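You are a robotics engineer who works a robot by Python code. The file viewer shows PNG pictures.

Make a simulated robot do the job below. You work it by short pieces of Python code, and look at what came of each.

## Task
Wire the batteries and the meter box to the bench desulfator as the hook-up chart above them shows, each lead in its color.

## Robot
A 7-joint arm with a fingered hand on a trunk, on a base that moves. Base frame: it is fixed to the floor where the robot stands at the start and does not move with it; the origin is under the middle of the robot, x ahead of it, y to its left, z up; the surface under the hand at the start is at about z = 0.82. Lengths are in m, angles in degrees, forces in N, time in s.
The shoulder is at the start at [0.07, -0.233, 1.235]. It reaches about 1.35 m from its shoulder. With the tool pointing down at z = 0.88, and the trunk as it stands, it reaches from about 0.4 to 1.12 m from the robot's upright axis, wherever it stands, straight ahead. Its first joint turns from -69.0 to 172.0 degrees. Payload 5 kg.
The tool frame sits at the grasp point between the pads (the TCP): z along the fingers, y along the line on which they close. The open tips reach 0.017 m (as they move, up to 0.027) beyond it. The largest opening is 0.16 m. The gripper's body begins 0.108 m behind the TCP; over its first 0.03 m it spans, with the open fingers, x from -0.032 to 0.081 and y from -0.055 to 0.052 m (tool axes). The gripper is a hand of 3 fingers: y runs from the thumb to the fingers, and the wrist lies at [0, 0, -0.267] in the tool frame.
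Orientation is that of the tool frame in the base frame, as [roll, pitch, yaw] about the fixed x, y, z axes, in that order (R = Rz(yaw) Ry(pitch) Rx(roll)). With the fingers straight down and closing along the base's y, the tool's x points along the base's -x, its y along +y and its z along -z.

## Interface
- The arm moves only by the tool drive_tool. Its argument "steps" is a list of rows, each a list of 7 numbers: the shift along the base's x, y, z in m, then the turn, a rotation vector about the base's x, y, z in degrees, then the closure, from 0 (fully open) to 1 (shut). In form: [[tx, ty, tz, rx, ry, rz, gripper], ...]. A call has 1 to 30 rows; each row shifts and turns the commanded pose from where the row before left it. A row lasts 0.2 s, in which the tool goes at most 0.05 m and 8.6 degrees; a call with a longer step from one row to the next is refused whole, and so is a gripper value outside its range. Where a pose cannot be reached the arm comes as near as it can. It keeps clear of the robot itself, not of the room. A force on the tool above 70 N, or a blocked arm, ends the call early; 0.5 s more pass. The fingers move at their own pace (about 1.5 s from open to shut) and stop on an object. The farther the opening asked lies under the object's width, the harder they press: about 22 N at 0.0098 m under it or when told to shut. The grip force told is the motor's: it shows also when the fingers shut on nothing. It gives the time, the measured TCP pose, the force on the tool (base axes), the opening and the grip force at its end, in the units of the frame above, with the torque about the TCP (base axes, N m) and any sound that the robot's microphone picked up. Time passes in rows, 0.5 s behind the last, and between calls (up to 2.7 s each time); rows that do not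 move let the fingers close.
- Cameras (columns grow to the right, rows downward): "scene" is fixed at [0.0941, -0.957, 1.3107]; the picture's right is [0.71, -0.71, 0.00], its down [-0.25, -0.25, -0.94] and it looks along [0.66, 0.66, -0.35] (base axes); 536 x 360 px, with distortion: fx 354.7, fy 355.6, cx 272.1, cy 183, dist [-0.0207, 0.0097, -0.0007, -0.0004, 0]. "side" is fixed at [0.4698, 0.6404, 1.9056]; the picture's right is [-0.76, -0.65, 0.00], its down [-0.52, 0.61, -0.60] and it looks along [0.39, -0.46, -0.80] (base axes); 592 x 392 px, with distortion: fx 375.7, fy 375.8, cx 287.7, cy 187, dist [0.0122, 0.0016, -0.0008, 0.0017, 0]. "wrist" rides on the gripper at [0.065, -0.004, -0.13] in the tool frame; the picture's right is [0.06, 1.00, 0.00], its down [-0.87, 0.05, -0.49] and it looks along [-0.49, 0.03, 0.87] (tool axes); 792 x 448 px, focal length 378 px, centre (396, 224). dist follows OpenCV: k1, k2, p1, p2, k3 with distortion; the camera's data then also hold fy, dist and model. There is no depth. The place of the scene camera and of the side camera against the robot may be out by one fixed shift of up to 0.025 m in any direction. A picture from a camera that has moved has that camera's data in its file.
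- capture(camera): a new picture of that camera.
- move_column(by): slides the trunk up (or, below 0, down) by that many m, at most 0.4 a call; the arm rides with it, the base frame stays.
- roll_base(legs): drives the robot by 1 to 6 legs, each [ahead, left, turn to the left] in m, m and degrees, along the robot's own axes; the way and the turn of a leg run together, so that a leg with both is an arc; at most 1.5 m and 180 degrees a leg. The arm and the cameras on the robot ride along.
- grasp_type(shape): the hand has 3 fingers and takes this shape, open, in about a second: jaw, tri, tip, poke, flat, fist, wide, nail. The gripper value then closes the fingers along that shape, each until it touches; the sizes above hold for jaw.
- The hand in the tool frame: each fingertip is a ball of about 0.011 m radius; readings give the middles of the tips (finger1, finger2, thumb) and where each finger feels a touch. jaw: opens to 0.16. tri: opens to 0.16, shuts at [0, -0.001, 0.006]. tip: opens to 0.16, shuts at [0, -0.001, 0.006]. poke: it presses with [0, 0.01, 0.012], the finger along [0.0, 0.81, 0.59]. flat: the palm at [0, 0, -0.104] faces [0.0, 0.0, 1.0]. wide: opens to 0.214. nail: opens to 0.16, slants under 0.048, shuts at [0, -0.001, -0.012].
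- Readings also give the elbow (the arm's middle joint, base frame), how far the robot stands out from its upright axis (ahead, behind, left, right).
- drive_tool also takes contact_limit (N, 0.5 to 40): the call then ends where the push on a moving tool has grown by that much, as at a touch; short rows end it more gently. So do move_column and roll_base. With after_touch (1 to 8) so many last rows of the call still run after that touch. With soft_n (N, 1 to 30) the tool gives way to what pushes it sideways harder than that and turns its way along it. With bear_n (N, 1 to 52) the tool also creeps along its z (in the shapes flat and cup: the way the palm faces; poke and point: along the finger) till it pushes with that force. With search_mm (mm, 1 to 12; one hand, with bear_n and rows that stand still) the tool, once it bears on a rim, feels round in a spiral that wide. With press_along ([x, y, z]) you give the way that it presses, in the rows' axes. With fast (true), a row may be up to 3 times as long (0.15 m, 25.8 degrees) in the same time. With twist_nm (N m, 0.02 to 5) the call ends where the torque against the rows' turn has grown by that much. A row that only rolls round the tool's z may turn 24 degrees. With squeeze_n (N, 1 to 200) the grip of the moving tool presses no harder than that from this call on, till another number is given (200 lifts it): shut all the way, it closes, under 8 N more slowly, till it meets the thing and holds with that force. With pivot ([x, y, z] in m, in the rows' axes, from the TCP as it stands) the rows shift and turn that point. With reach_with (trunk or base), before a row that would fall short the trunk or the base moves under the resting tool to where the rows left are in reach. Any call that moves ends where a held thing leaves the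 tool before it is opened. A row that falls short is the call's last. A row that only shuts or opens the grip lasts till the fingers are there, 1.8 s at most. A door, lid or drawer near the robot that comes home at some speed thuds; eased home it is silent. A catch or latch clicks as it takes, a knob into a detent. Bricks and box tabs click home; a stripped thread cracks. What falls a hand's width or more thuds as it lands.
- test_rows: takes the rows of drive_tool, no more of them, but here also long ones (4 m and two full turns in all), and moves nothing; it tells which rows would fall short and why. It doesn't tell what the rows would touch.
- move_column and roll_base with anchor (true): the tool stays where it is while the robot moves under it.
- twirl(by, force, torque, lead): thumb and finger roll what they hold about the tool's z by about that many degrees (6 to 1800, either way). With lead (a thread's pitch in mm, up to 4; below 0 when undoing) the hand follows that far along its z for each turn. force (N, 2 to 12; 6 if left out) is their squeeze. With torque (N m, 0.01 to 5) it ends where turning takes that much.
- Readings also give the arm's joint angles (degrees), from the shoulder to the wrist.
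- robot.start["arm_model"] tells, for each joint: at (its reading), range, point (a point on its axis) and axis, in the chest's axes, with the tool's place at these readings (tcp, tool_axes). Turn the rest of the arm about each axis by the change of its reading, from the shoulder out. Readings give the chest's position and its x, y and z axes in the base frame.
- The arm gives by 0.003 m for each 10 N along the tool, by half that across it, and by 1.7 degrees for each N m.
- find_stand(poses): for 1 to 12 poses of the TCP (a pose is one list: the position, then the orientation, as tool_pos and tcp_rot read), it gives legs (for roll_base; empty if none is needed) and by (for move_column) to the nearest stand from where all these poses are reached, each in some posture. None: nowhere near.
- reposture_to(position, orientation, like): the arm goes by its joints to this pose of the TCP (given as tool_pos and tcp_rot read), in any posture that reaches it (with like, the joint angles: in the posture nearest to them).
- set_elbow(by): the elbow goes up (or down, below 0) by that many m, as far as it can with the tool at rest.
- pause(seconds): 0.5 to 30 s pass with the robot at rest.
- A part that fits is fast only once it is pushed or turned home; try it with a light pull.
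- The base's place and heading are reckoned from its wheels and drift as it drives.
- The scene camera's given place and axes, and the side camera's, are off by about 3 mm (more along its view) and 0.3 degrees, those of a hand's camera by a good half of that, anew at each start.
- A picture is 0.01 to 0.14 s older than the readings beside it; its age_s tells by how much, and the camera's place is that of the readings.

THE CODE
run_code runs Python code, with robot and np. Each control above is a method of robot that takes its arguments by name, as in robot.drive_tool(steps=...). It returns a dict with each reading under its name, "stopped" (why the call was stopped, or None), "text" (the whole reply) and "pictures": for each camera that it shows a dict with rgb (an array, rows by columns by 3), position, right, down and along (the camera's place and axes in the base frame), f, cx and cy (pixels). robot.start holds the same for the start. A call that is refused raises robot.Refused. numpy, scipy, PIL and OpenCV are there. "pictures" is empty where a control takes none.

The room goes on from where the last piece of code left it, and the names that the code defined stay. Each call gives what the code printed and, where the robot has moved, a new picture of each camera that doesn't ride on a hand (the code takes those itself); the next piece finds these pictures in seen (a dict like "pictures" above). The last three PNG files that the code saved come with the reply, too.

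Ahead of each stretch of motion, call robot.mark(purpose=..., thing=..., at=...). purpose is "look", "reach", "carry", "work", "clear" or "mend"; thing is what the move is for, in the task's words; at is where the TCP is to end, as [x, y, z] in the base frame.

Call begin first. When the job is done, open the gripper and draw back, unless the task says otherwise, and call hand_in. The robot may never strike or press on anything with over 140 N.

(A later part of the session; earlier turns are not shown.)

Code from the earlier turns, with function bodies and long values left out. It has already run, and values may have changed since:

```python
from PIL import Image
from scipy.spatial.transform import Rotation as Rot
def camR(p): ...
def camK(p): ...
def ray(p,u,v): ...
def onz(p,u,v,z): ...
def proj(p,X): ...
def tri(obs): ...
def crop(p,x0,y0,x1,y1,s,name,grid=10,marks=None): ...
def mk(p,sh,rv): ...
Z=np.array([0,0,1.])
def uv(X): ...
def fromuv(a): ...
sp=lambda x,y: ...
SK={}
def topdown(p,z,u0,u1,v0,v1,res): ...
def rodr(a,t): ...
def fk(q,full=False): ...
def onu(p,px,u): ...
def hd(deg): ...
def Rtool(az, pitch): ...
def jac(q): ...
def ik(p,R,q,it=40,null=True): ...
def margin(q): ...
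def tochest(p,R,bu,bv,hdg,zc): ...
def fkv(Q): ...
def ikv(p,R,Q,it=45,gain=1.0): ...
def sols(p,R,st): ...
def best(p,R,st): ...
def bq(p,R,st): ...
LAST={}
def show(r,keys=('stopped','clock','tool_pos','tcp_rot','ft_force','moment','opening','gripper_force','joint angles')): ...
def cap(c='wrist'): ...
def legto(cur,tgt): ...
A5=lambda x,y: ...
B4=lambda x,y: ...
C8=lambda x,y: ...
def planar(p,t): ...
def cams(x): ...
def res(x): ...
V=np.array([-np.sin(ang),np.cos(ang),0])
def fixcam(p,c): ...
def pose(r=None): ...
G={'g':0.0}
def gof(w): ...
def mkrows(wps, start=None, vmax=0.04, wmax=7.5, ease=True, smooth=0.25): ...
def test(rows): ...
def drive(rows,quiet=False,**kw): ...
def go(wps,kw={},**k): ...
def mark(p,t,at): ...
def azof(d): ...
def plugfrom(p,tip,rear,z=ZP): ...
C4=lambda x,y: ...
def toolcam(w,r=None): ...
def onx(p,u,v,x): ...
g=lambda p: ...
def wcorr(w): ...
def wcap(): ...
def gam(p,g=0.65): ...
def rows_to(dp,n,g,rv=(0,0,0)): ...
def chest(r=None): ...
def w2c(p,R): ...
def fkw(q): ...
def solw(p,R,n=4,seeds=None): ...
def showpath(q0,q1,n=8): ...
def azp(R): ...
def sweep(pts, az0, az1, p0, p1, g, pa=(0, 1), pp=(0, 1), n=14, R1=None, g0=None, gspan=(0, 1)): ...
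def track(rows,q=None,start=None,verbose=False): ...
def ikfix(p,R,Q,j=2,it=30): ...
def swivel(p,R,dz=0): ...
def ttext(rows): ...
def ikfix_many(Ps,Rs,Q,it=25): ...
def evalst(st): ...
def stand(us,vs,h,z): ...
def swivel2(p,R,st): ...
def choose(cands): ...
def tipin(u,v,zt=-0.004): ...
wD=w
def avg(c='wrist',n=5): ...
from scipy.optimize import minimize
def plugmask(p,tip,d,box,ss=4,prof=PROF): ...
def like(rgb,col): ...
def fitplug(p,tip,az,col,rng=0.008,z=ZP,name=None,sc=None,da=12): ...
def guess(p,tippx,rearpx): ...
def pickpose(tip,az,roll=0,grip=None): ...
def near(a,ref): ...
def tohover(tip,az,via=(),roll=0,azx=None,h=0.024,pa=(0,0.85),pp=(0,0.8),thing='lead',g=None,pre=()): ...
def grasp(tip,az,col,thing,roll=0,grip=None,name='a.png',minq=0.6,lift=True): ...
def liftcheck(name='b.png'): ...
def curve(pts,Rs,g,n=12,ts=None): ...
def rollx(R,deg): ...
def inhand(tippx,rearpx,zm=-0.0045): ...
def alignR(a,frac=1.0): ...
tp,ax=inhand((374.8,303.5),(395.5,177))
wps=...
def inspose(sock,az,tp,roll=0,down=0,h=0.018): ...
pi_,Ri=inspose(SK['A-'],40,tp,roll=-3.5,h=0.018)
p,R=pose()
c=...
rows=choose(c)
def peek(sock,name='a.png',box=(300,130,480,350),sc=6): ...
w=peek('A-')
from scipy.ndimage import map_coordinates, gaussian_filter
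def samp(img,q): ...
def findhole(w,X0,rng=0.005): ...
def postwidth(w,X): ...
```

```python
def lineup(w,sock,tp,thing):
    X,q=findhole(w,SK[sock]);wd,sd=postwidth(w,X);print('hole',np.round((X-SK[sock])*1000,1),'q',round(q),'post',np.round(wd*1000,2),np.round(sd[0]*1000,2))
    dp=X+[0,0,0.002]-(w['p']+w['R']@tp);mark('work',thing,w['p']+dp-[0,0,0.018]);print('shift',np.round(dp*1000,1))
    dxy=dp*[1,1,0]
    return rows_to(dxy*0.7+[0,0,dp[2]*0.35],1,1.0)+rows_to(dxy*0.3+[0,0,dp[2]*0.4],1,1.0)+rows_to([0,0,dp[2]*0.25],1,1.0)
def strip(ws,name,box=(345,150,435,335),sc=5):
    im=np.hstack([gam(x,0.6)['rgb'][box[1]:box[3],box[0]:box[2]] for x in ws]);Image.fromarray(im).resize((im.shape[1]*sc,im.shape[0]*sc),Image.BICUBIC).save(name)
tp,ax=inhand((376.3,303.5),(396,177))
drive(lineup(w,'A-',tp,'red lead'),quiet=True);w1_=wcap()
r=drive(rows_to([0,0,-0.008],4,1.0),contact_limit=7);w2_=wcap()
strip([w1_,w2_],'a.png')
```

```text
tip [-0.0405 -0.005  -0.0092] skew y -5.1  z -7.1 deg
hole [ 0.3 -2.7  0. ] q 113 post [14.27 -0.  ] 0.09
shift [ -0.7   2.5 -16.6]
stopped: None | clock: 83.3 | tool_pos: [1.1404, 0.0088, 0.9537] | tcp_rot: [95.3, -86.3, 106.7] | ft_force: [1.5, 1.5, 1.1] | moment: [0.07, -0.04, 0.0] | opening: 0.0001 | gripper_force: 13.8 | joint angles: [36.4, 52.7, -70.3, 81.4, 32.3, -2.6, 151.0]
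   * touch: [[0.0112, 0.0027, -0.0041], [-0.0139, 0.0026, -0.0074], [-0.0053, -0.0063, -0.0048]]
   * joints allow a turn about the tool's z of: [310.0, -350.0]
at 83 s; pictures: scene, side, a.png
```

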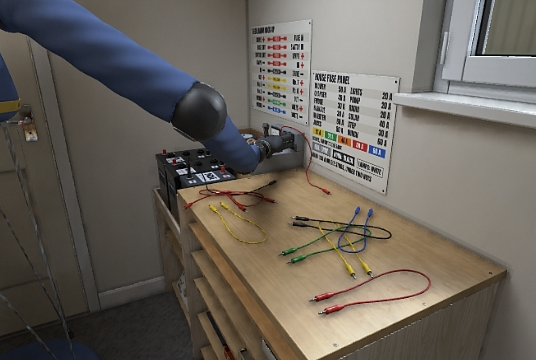

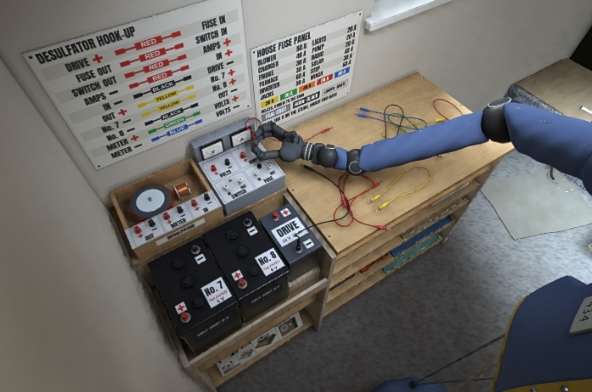

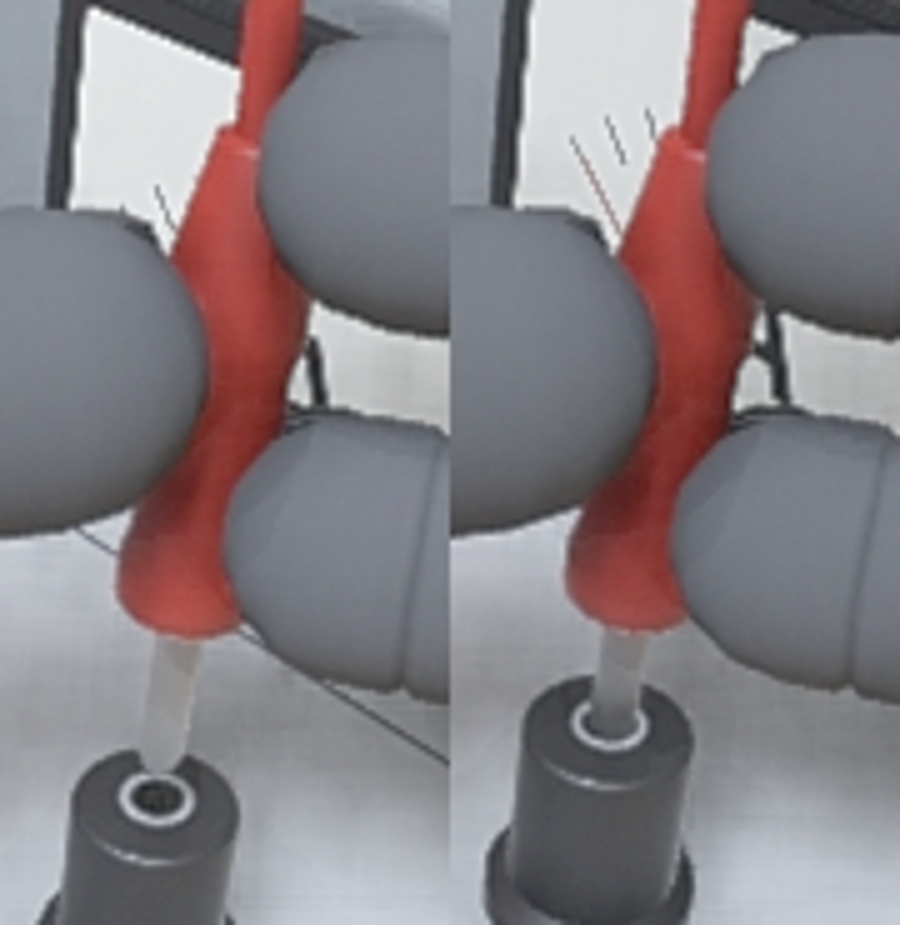

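```python
R=pose()[1]
sh=-R[:,2]*0.003-R[:,1]*0.0008;sh[2]=0
r=drive(rows_to(sh+[0,0,-0.009],3,1.0)+rows_to([0,0,-0.0065],4,1.0),contact_limit=20);w3_=wcap()
strip([w2_,w3_],'a.png')
```

```text
stopped: None | clock: 85.2 | tool_pos: [1.1386, 0.0083, 0.9426] | tcp_rot: [93.7, -86.4, 108.2] | ft_force: [-0.3, 1.8, 8.0] | moment: [0.06, 0.0, -0.03] | opening: 0.0 | gripper_force: 14.4 | joint angles: [35.6, 51.9, -70.0, 80.1, 32.8, -1.6, 150.9]
   * touch: [[0.0132, 0.0035, -0.0047], [-0.0123, 0.0033, -0.0051], [-0.004, -0.0057, -0.0046]]
   * joints allow a turn about the tool's z of: [170.0, -350.0]
at 85 s; pictures: scene, side, a.png
```

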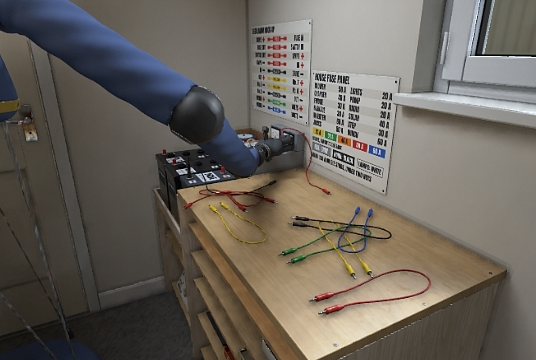

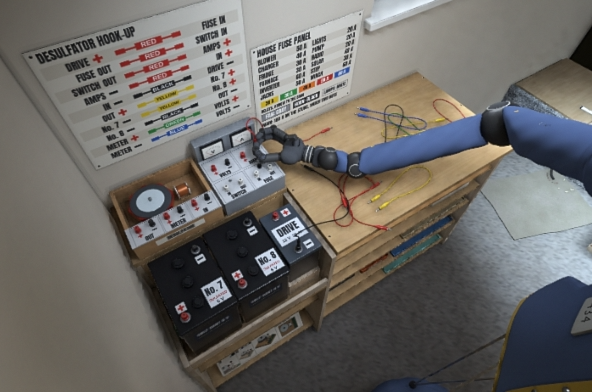

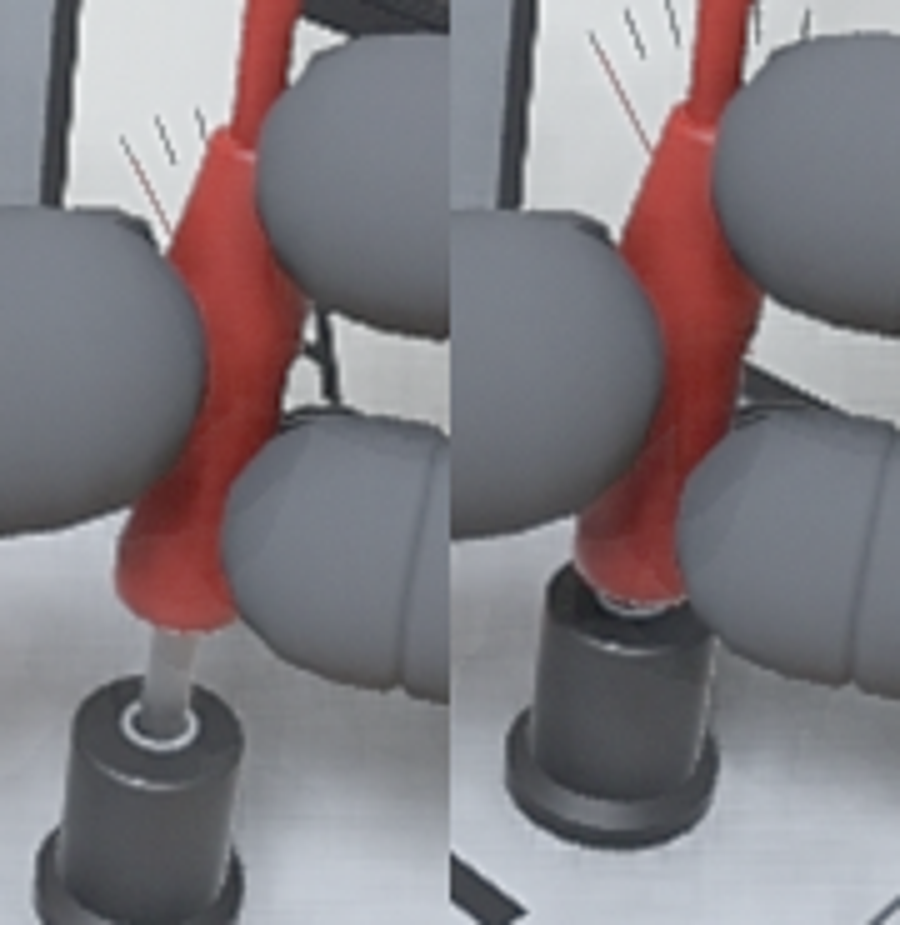

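```python
r=drive(rows_to([0,0,-0.006],4,1.0),contact_limit=14,squeeze_n=18);w4_=wcap()
strip([w3_,w4_],'a.png')
```

```text
stopped: None | clock: 86.2 | tool_pos: [1.1377, 0.0088, 0.9376] | tcp_rot: [91.4, -86.2, 110.5] | ft_force: [0.2, 1.8, 13.3] | moment: [0.05, 0.01, -0.02] | opening: 0.0 | gripper_force: 18.3 | joint angles: [35.9, 51.7, -70.8, 79.6, 33.5, -1.5, 151.2]
   * touch: [[0.0117, 0.0027, -0.0044], [-0.0129, 0.0034, -0.0051], [-0.0037, -0.006, -0.0041]]
   * joints allow a turn about the tool's z of: [170.0, -350.0]
   * heard: snap
at 86 s; pictures: scene, side, a.png
```

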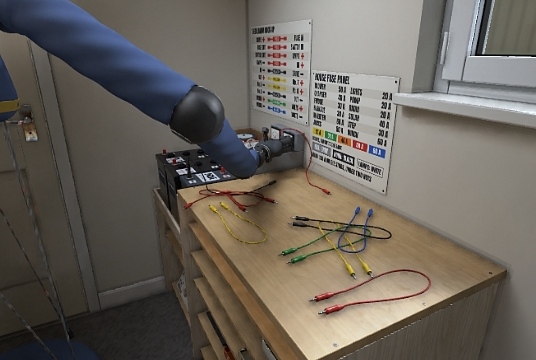

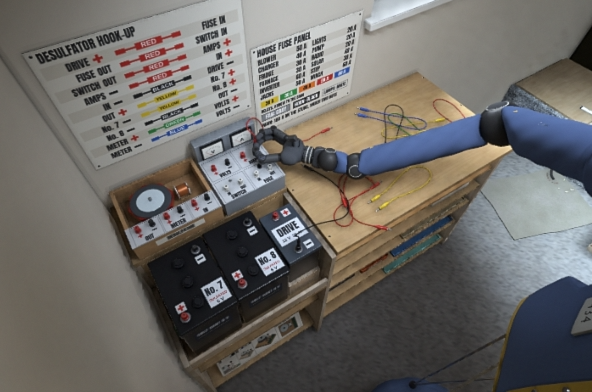

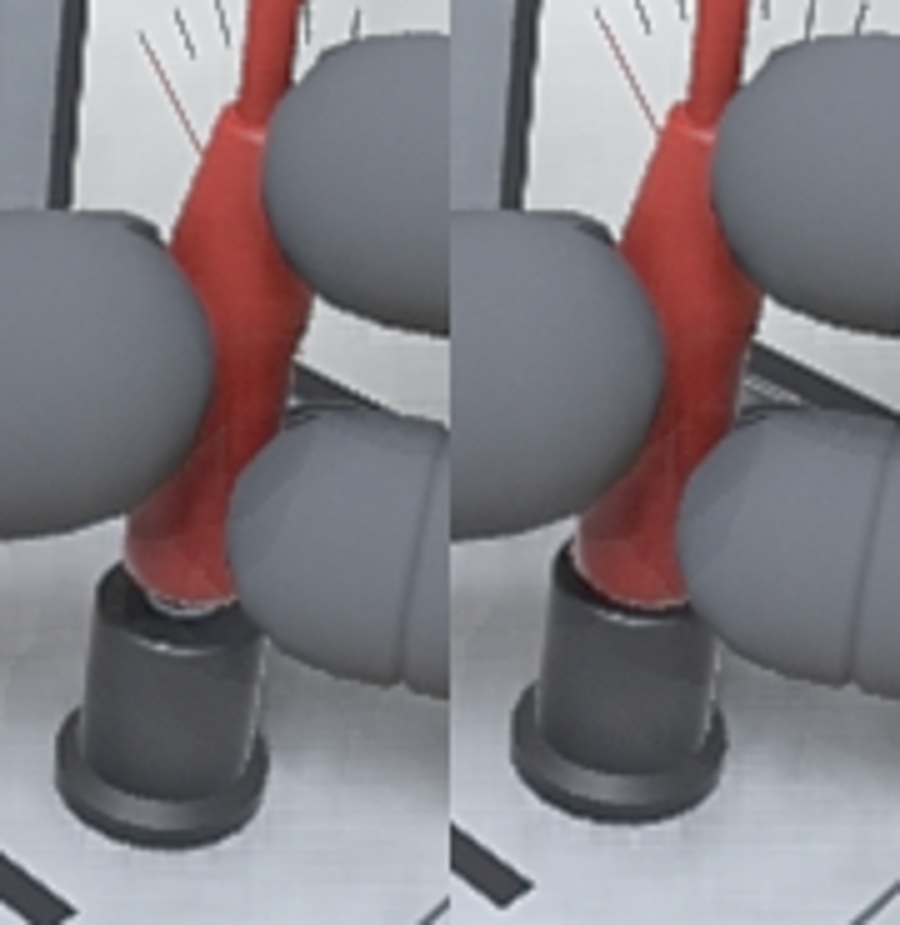

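```python
def pulltest(thing):
    mark('work',thing,pose()[0]);F=max(LAST['ft_force'][2],0);up=F/2400+0.0018
    r=drive(rows_to([0,0,up],2,1.0),quiet=True);print('pull',r['ft_force'],r.get('heard'));return r
def letgo(thing,at,op=0.011,back=0.026,up=0.06):
    mark('clear',thing,at);drive(rows_to([0,0,-0.0015],1,gof(op)),quiet=True)
    p,R=pose();zb=R[:,2].copy()
    return [(p-zb*back+[0,0,0.008],R,gof(op+0.003)),(p-zb*(back+0.012)+[0,0,up],R,gof(op+0.008))]
def sweep_from(pre,pts,az1,p1,g,**k):
    p,R=pre[-1][0],pre[-1][1];a0,p0=azp(R)
    return list(pre)+sweep([p,*pts],a0,az1,p0,p1,g,g0=pre[-1][2],**k)
pulltest('red lead')
look=fromuv([0.80,0.07,0.985])
pre=letgo('red lead',look)
rows=choose([sweep_from(pre,[fromuv([0.93,0.2,1.02]),look],az1,42,gof(0.12),n=8) for az1 in (95,105)])
r=drive(rows)
wL=avg(n=3);Image.fromarray(gam(wL,0.8)['rgb']).resize((1584,896),Image.LANCZOS).save('a.png')
```

```text
pull [-0.9, 2.8, 2.1] None
0 13 [ 31.  88. -54. 102. -43.  28. 129.] 14.4 0.0 every row is in reach
1 14 [ 40.  84. -58.  97. -55.  32. 116.] 15.2 0.0 every row is in reach
-> take 1
stopped: None | clock: 92.1 | tool_pos: [0.7834, -0.1806, 0.9851] | tcp_rot: [179.7, -42.7, 87.4] | ft_force: [0.4, 0.1, 0.7] | moment: [0.01, 0.04, -0.01] | opening: 0.1179 | gripper_force: 0.1 | joint angles: [51.6, 85.5, -72.2, 98.0, -51.5, 32.8, 117.3]
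   * joints allow a turn about the tool's z of: [50.0, -290.0]
at 92 s; pictures: scene, side, a.png
```

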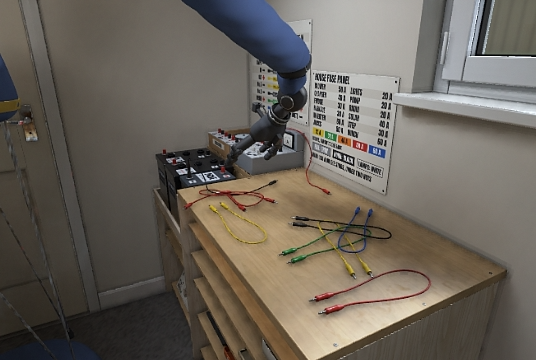

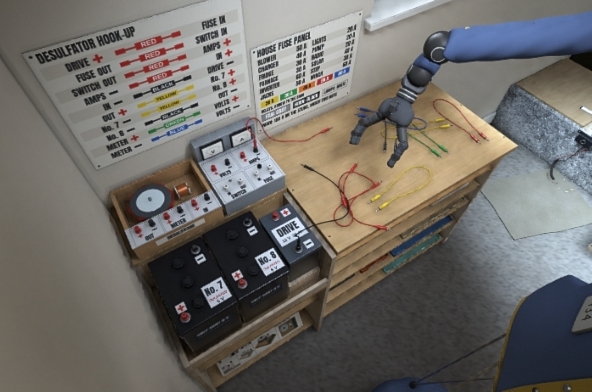

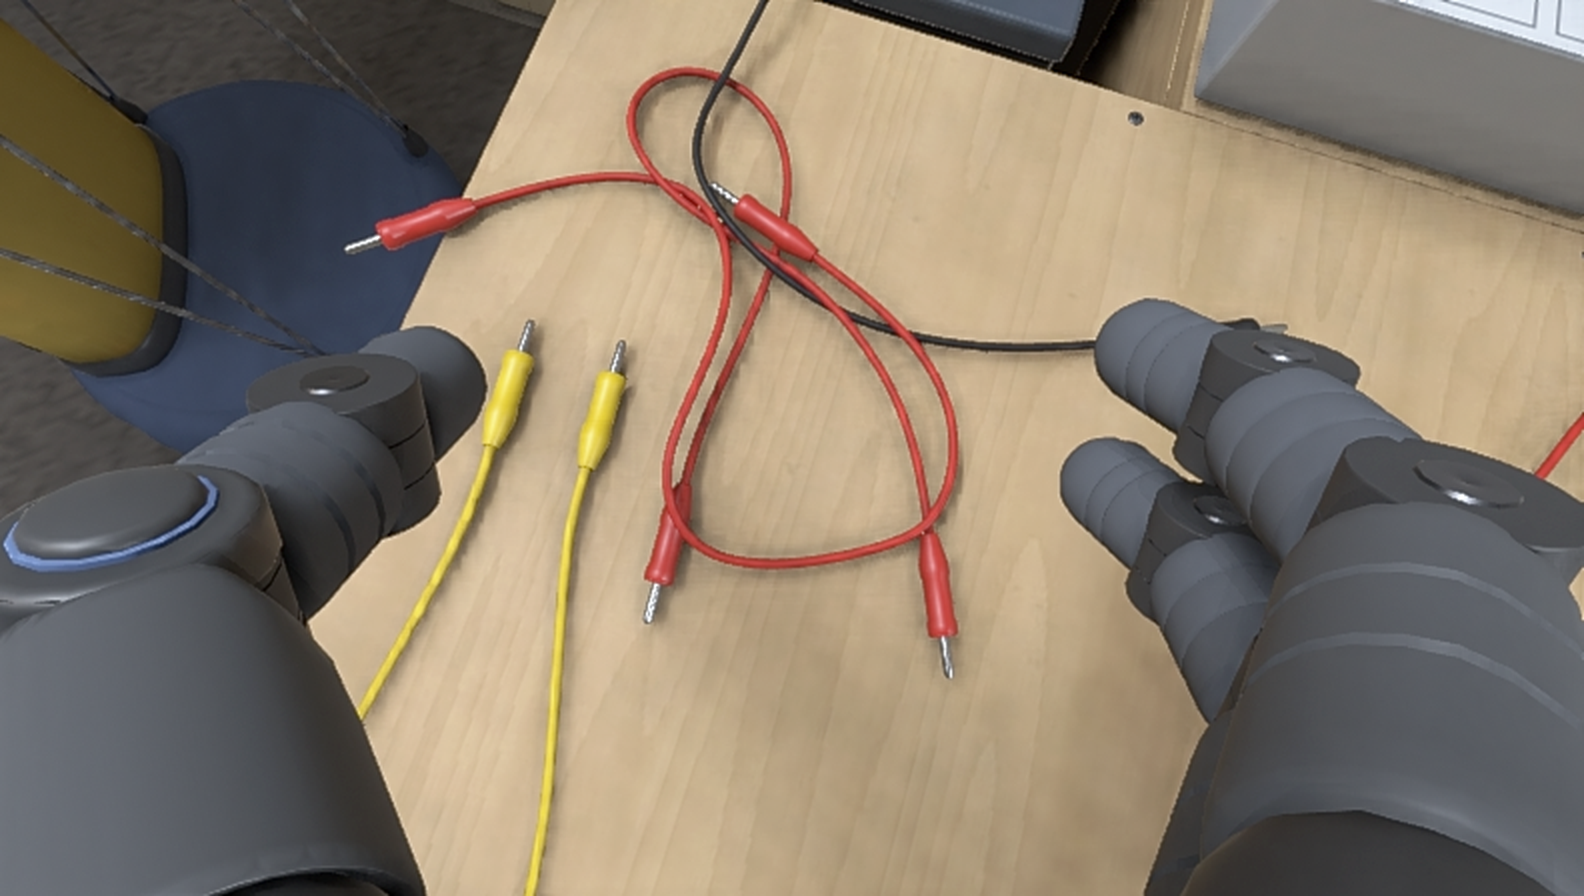

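```python
crop(gam(wL,0.75),300,25,490,290,6,'a.png')
crop(gam(wL,0.7),310,75,430,165,12,'b.png')
crop(gam(avg('scene'),0.7),175,165,295,220,12,'c.png')
```

```text
at 92 s; pictures: a.png, b.png, c.png
```

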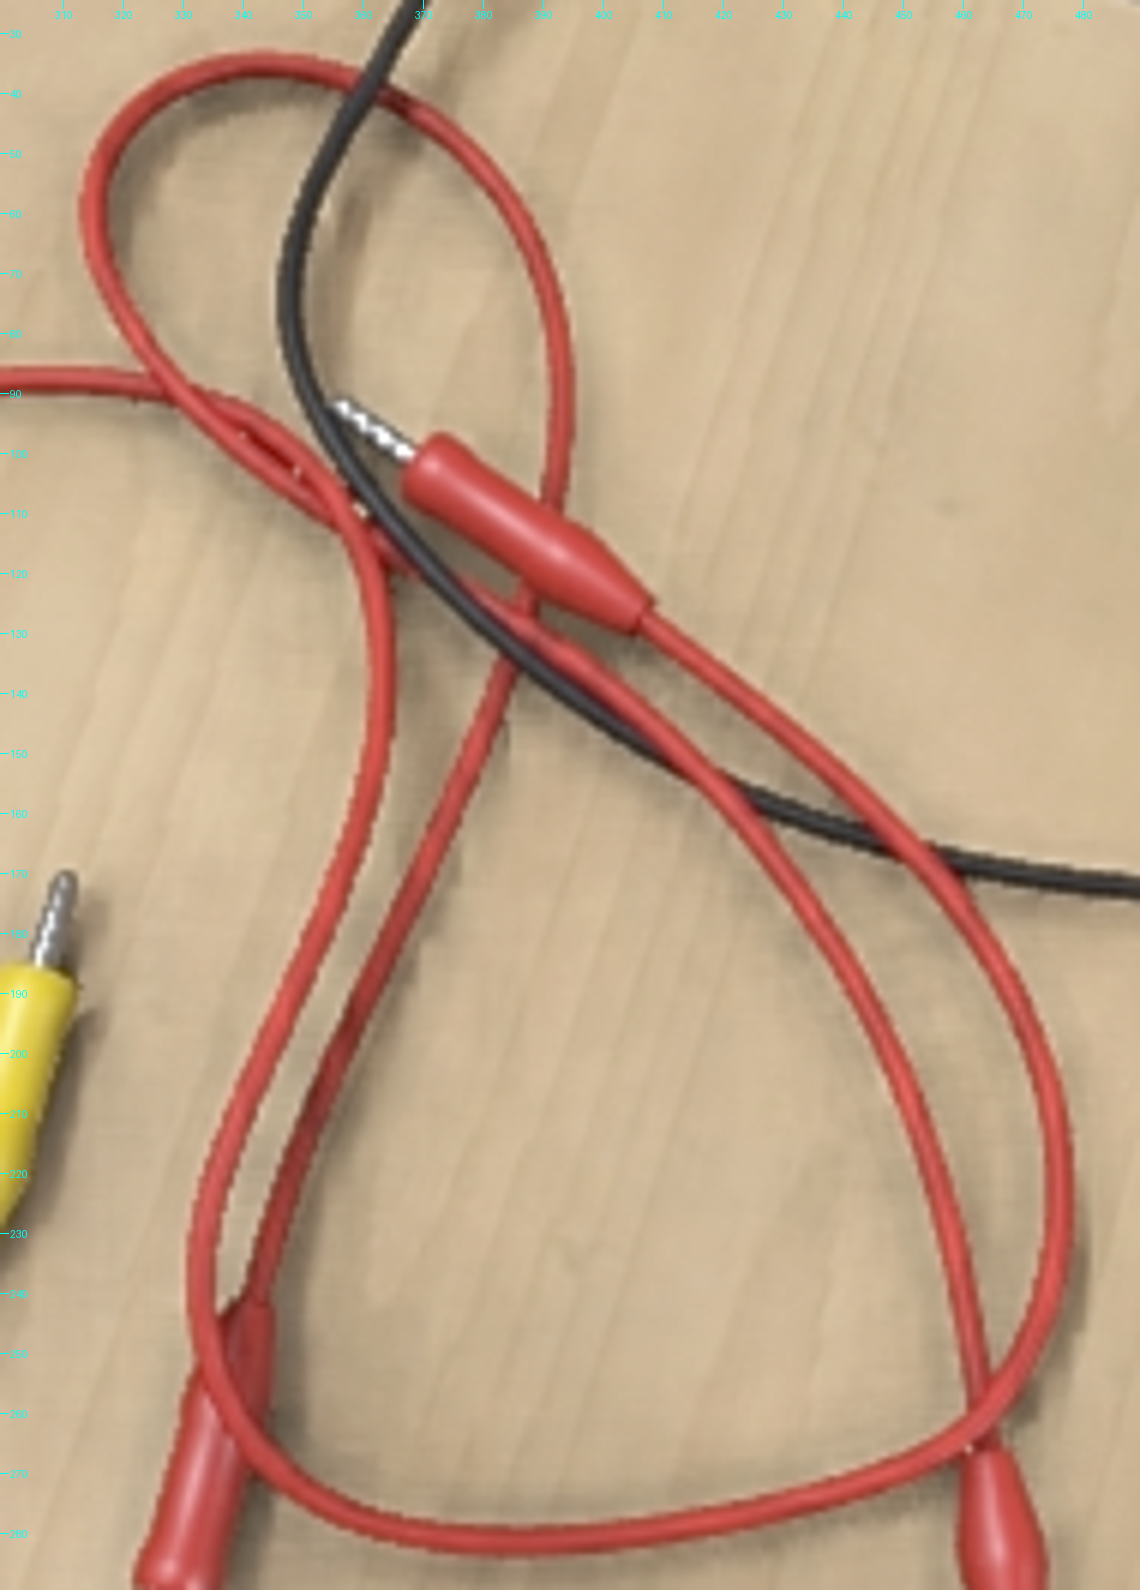

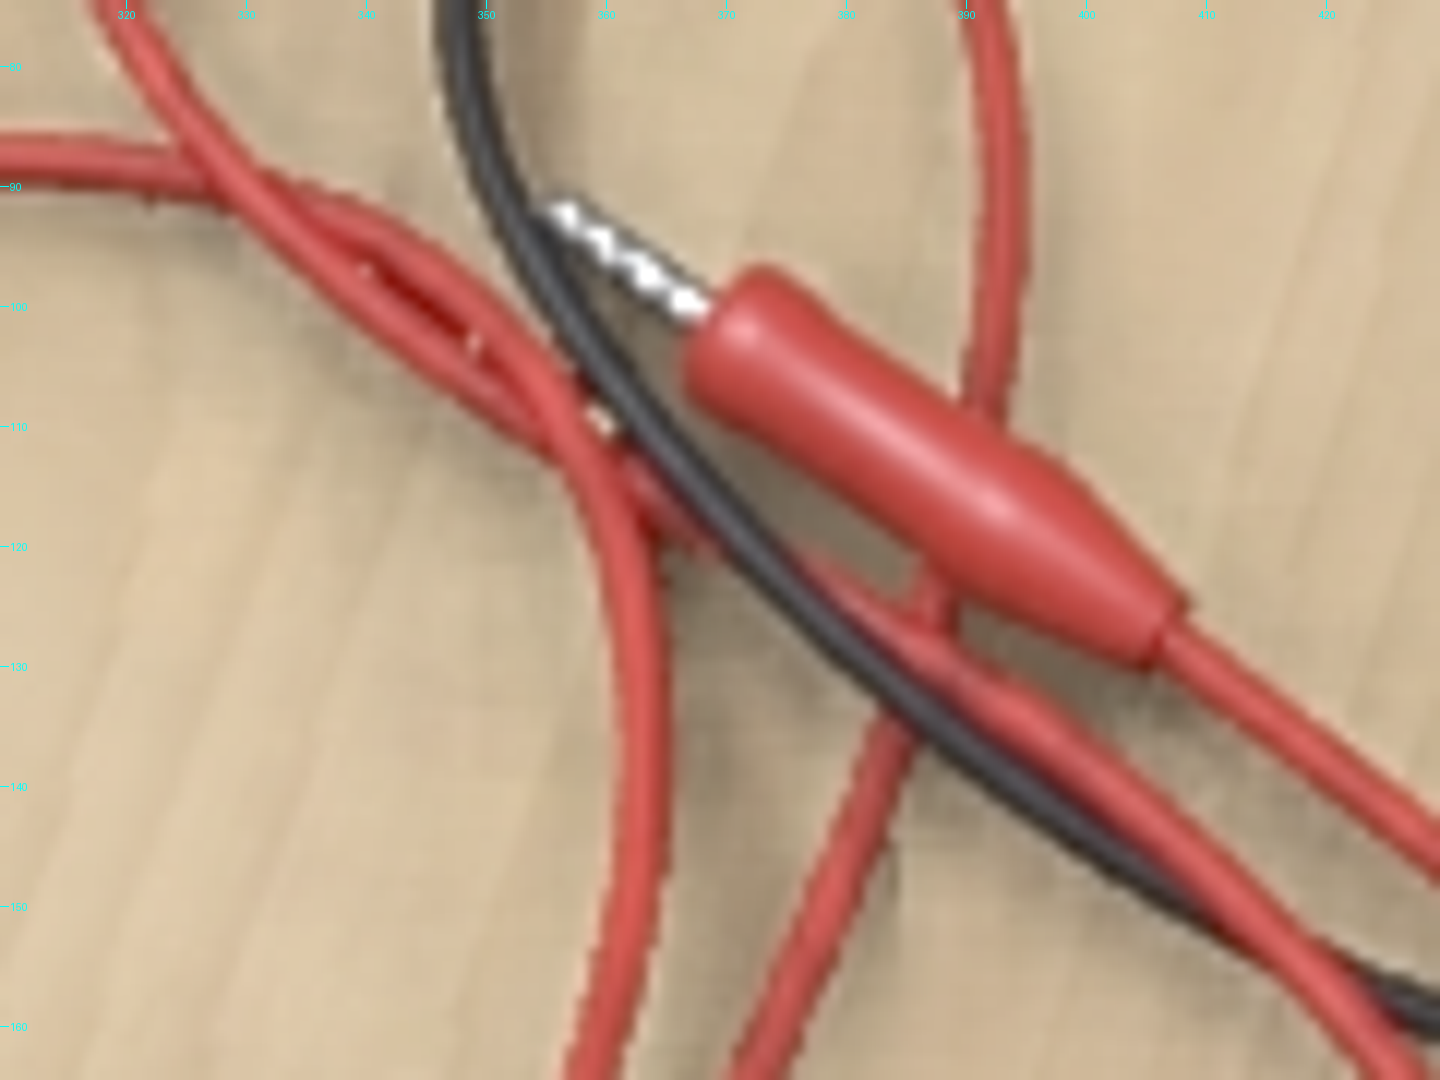

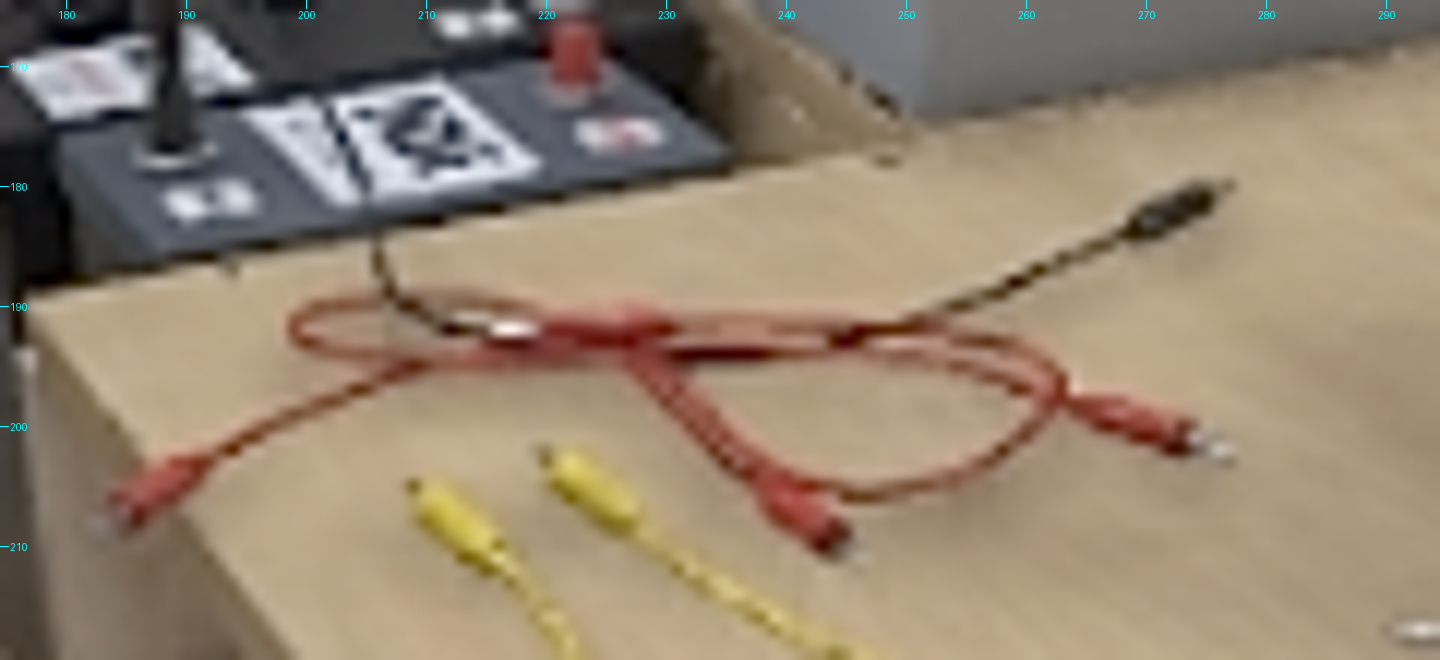

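```python
tRd,aRd,q=fitplug(wL,*guess(wL,(354,92),(406,127)),'red',z=0.831,rng=0.003,da=4,name='b.png');print(uv(tRd),aRd,q)
a_,d_,L_=plugfrom(wL,(354,92),(406,127),0.831);print(uv(a_),azof(d_),L_)
tRd,aRd=a_,azof(d_)
def choose(cands,fast=False,wmax=None,vmax=0.045):
    res=[]
    for i,wps in enumerate(cands):
        rows=mkrows(wps,wmax=wmax or (14 if fast else 8.2),vmax=vmax);t=ttext(rows);q,m,e=track(rows)
        ok=t.startswith('every row is in reach');res.append((ok,min(m,12)-100*e-0.3*len(rows),i,rows));print(i,len(rows),q,m,e,t[:100])
    res.sort(key=lambda x:(-x[0],-x[1]))
    if not res[0][0]: raise RuntimeError('no path')
    if len(res)>1:print('-> take',res[0][2])
    return res[0][3]
OPEN=0.013
wps,hv=tohover(tRd,aRd,via=[fromuv([0.79,0.12,0.95])],azx=340,h=0.03,pa=(0,0.8),pp=(0,0.35))
rows=choose([wps],fast=True);mark('reach','red lead',hv);drive(rows,fast=True)
w=wcap();crop(gam(w,0.7),300,110,500,320,6,'a.png',marks=proj(w,[tRd,tRd-hd(aRd)*0.055]))
```

```text
[0.7322 0.1989 0.831 ] 160.96271551519646 0.71
[0.7309 0.1985 0.831 ] 162.07629663153133 0.05559210006114886
0 21 [  86.   59. -118.  106.  -60.  -10.  -91.] 5.6 0.0 every row is in reach
stopped: None | clock: 96.8 | tool_pos: [0.7885, -0.0578, 0.8529] | tcp_rot: [179.9, 0.2, -35.6] | ft_force: [0.0, -0.2, -0.2] | moment: [0.0, -0.02, -0.02] | opening: 0.0136 | gripper_force: 0.0 | joint angles: [87.1, 59.9, -119.0, 107.6, -60.2, -10.6, -90.1]
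   * joints allow a turn about the tool's z of: [260.0, -80.0]
at 97 s; pictures: scene, side, b.png, a.png
```

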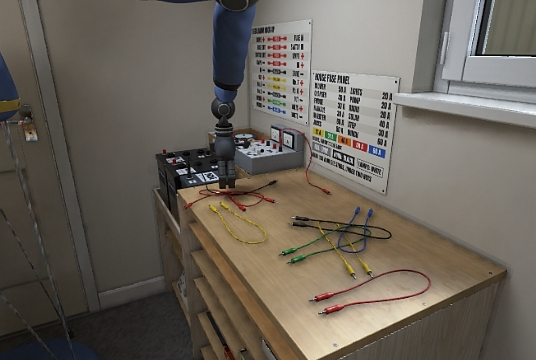

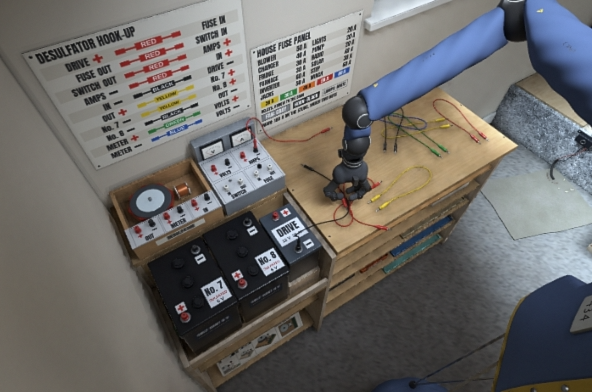

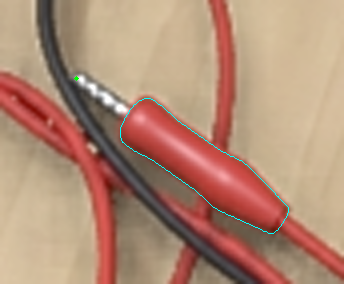

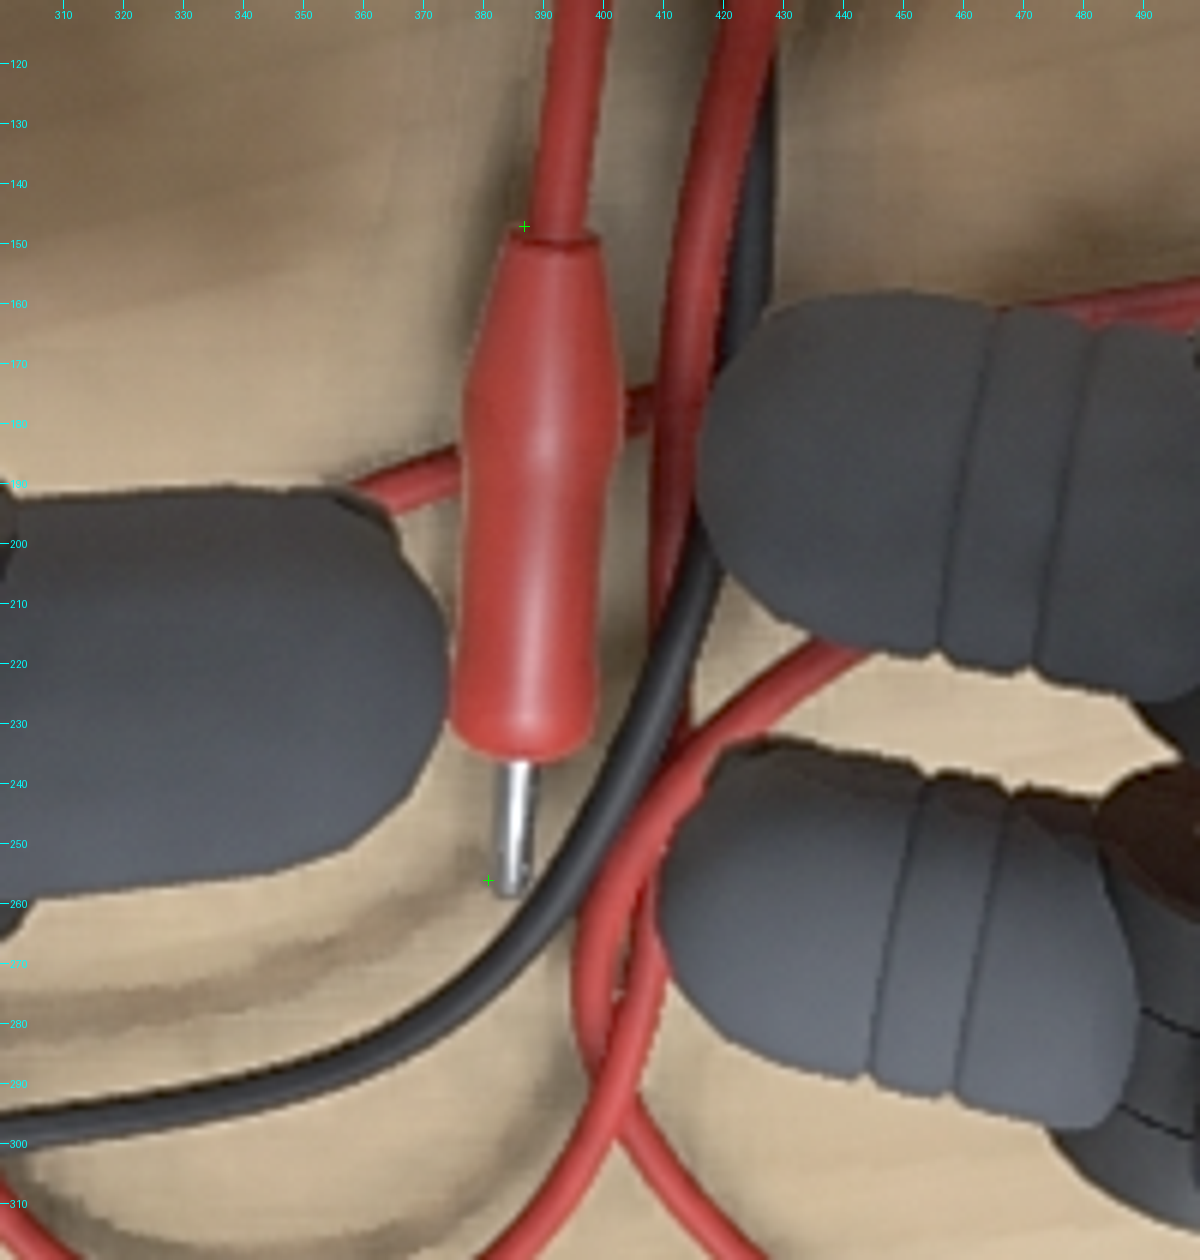

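```python
T1=tri([(wL,354,92),(w,384.5,259)]);T2=tri([(wL,406,127),(w,391.8,149)]);print(T1,T2)
tip,d,L=plugfrom(w,(384.5,259),(391.8,149),0.8305);print(L,w['R'].T@(tip-w['p']),w['R'].T@d)
GRIP=0.0395
pg,Rg=pickpose(tip,azof(d));tg=pg-Rg[:,1]*0.0028;tg[2]=0.8275
dp=tg-w['p'];rv=Rot.from_matrix(Rg@w['R'].T).as_rotvec(degrees=True);dxy=dp*[1,1,0];print(dp,rv)
mark('reach','red lead',tg)
rows=rows_to(dxy+[0,0,dp[2]*0.4],1,G['g'],rv)+rows_to([0,0,dp[2]*0.6],3,G['g'])
r=drive(rows,contact_limit=3)
w1_=wcap()
r=drive(rows_to([0,0,0],1,1.0),squeeze_n=4)
w2_=wcap();strip([w1_,w2_],'a.png',box=(335,140,460,330),sc=5)
```

```text
(array([ 0.7569, -0.0373,  0.8353]), [0.0002, 0.0002]) (array([ 0.8011, -0.0694,  0.8357]), [0.0004, 0.0004])
0.05611214323342032 [-0.0398 -0.0024  0.0226] [-1.     -0.0071  0.0036]
[ 0.0022  0.0037 -0.0254] [-0.0804 -0.1938 -0.4096]
stopped: None | clock: 98.2 | tool_pos: [0.7909, -0.0552, 0.8271] | tcp_rot: [-179.9, 0.4, -36.1] | ft_force: [-0.9, -0.4, 0.4] | moment: [0.0, -0.01, 0.02] | opening: 0.0137 | gripper_force: 0.0 | joint angles: [84.7, 58.6, -119.0, 105.5, -58.2, -11.1, -90.5]
   * joints allow a turn about the tool's z of: [270.0, -80.0]
stopped: None | clock: 99.5 | tool_pos: [0.792, -0.0541, 0.8268] | tcp_rot: [-179.9, 0.4, -36.2] | ft_force: [-0.9, 0.1, 3.5] | moment: [0.01, -0.03, -0.03] | opening: 0.0019 | gripper_force: 3.4 | joint angles: [84.7, 58.6, -119.0, 105.5, -58.2, -11.1, -90.5]
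   * mean force: [-0.54, -0.63, 1.68]
   * touch: [[0.0093, 0.0042, -0.0026], [-0.0124, 0.0055, -0.0023], [-0.0042, -0.0055, -0.0017]]
   * joints allow a turn about the tool's z of: [270.0, -80.0]
at 100 s; pictures: scene, side, a.png
```

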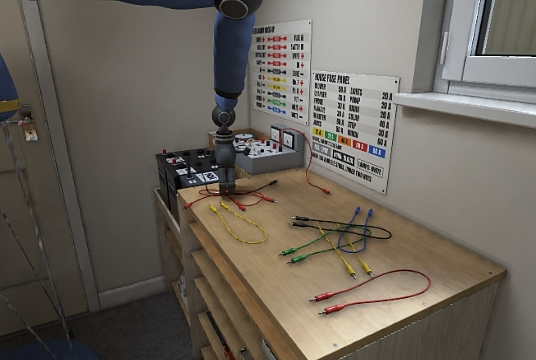

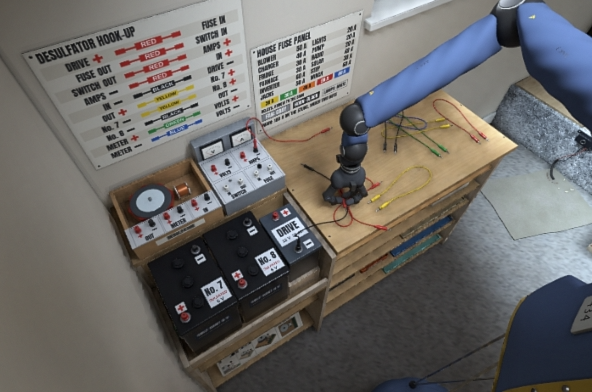

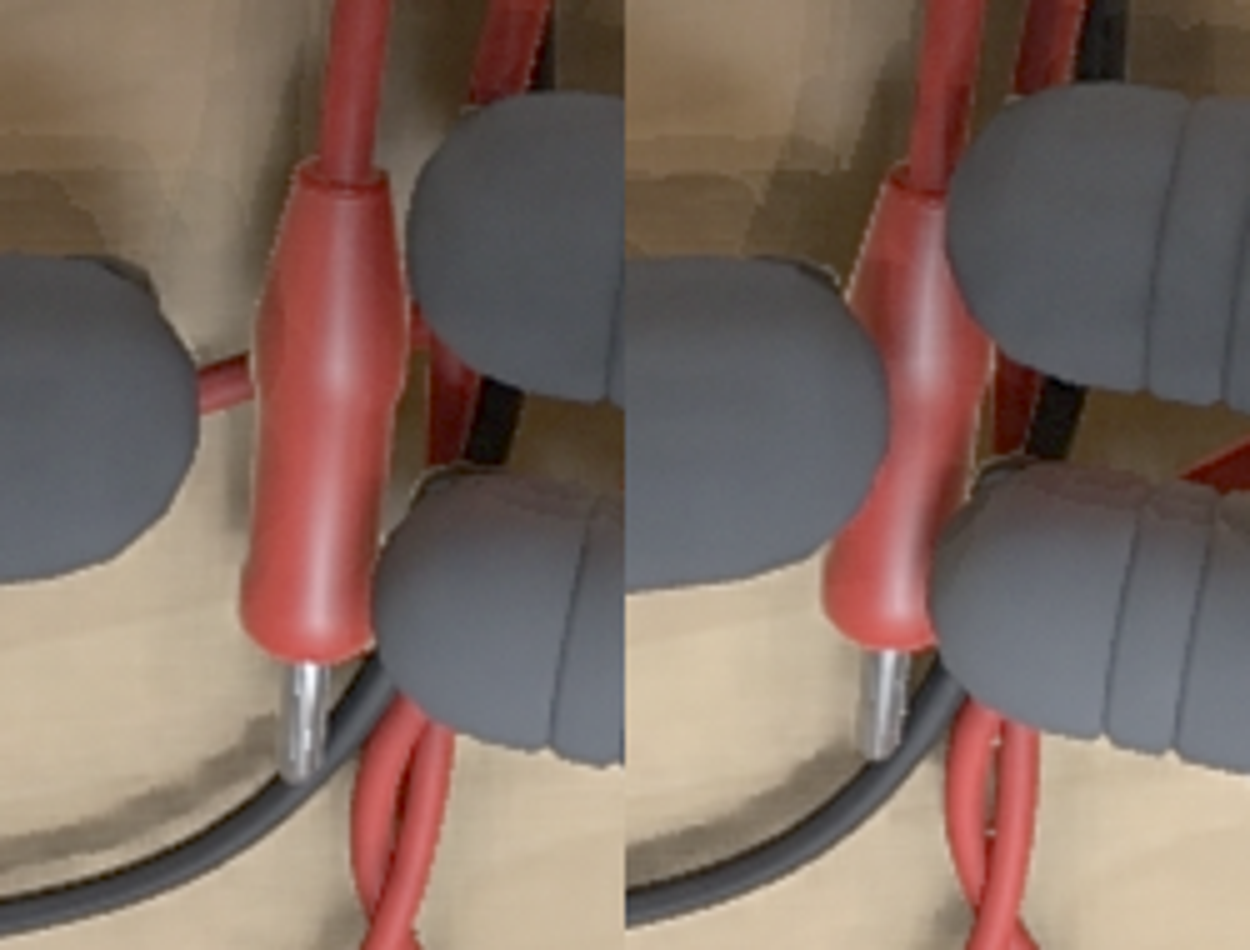

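```python
p,R=pose();dp=R[:,0]*0.034-R[:,1]*0.022;dp[2]=0
mark('reach','red lead',p+dp-[0,0,0.006])
rows=rows_to(dp*0.1+[0,0,0.006],1,1.0)+rows_to(dp*0.45+[0,0,0.002],1,1.0)+rows_to(dp*0.35-[0,0,0.003],1,1.0)+rows_to(dp*0.1-[0,0,0.006],1,1.0)
r=drive(rows,squeeze_n=5,quiet=True)
r=drive(rows_to([0,0,0],4,1.0),bear_n=4)
w1_=wcap()
r=drive(rows_to([0,0,0.024],3,1.0),squeeze_n=13)
w2_=wcap();strip([w1_,w2_],'a.png',box=(335,140,460,330),sc=5)
```

```text
stopped: None | clock: 101.9 | tool_pos: [0.8312, -0.0555, 0.8242] | tcp_rot: [-179.8, 0.4, -36.2] | ft_force: [0.9, 0.8, 4.6] | moment: [0.06, 0.02, 0.01] | opening: 0.0014 | gripper_force: 4.7 | joint angles: [84.7, 56.2, -118.6, 100.0, -57.8, -8.3, -92.8]
   * mean force: [0.17, -0.11, 1.5]
   * touch: [[0.0095, 0.0041, -0.0011], [-0.0123, 0.0044, -0.0033], [-0.0054, -0.0053, -0.0022]]
   * joints allow a turn about the tool's z of: [270.0, -80.0]
stopped: None | clock: 103.0 | tool_pos: [0.8302, -0.0565, 0.8458] | tcp_rot: [-180.0, 0.3, -36.2] | ft_force: [0.0, 0.3, -0.5] | moment: [0.0, 0.03, 0.02] | opening: 0.0015 | gripper_force: 12.4 | joint angles: [86.3, 57.2, -117.8, 101.7, -59.9, -8.0, -92.0]
   * touch: [[0.0088, 0.0037, -0.0017], [-0.0128, 0.0047, -0.0026], [-0.0026, -0.0059, -0.0028]]
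   * joints allow a turn about the tool's z of: [270.0, -80.0]
at 103 s; pictures: scene, side, a.png
```

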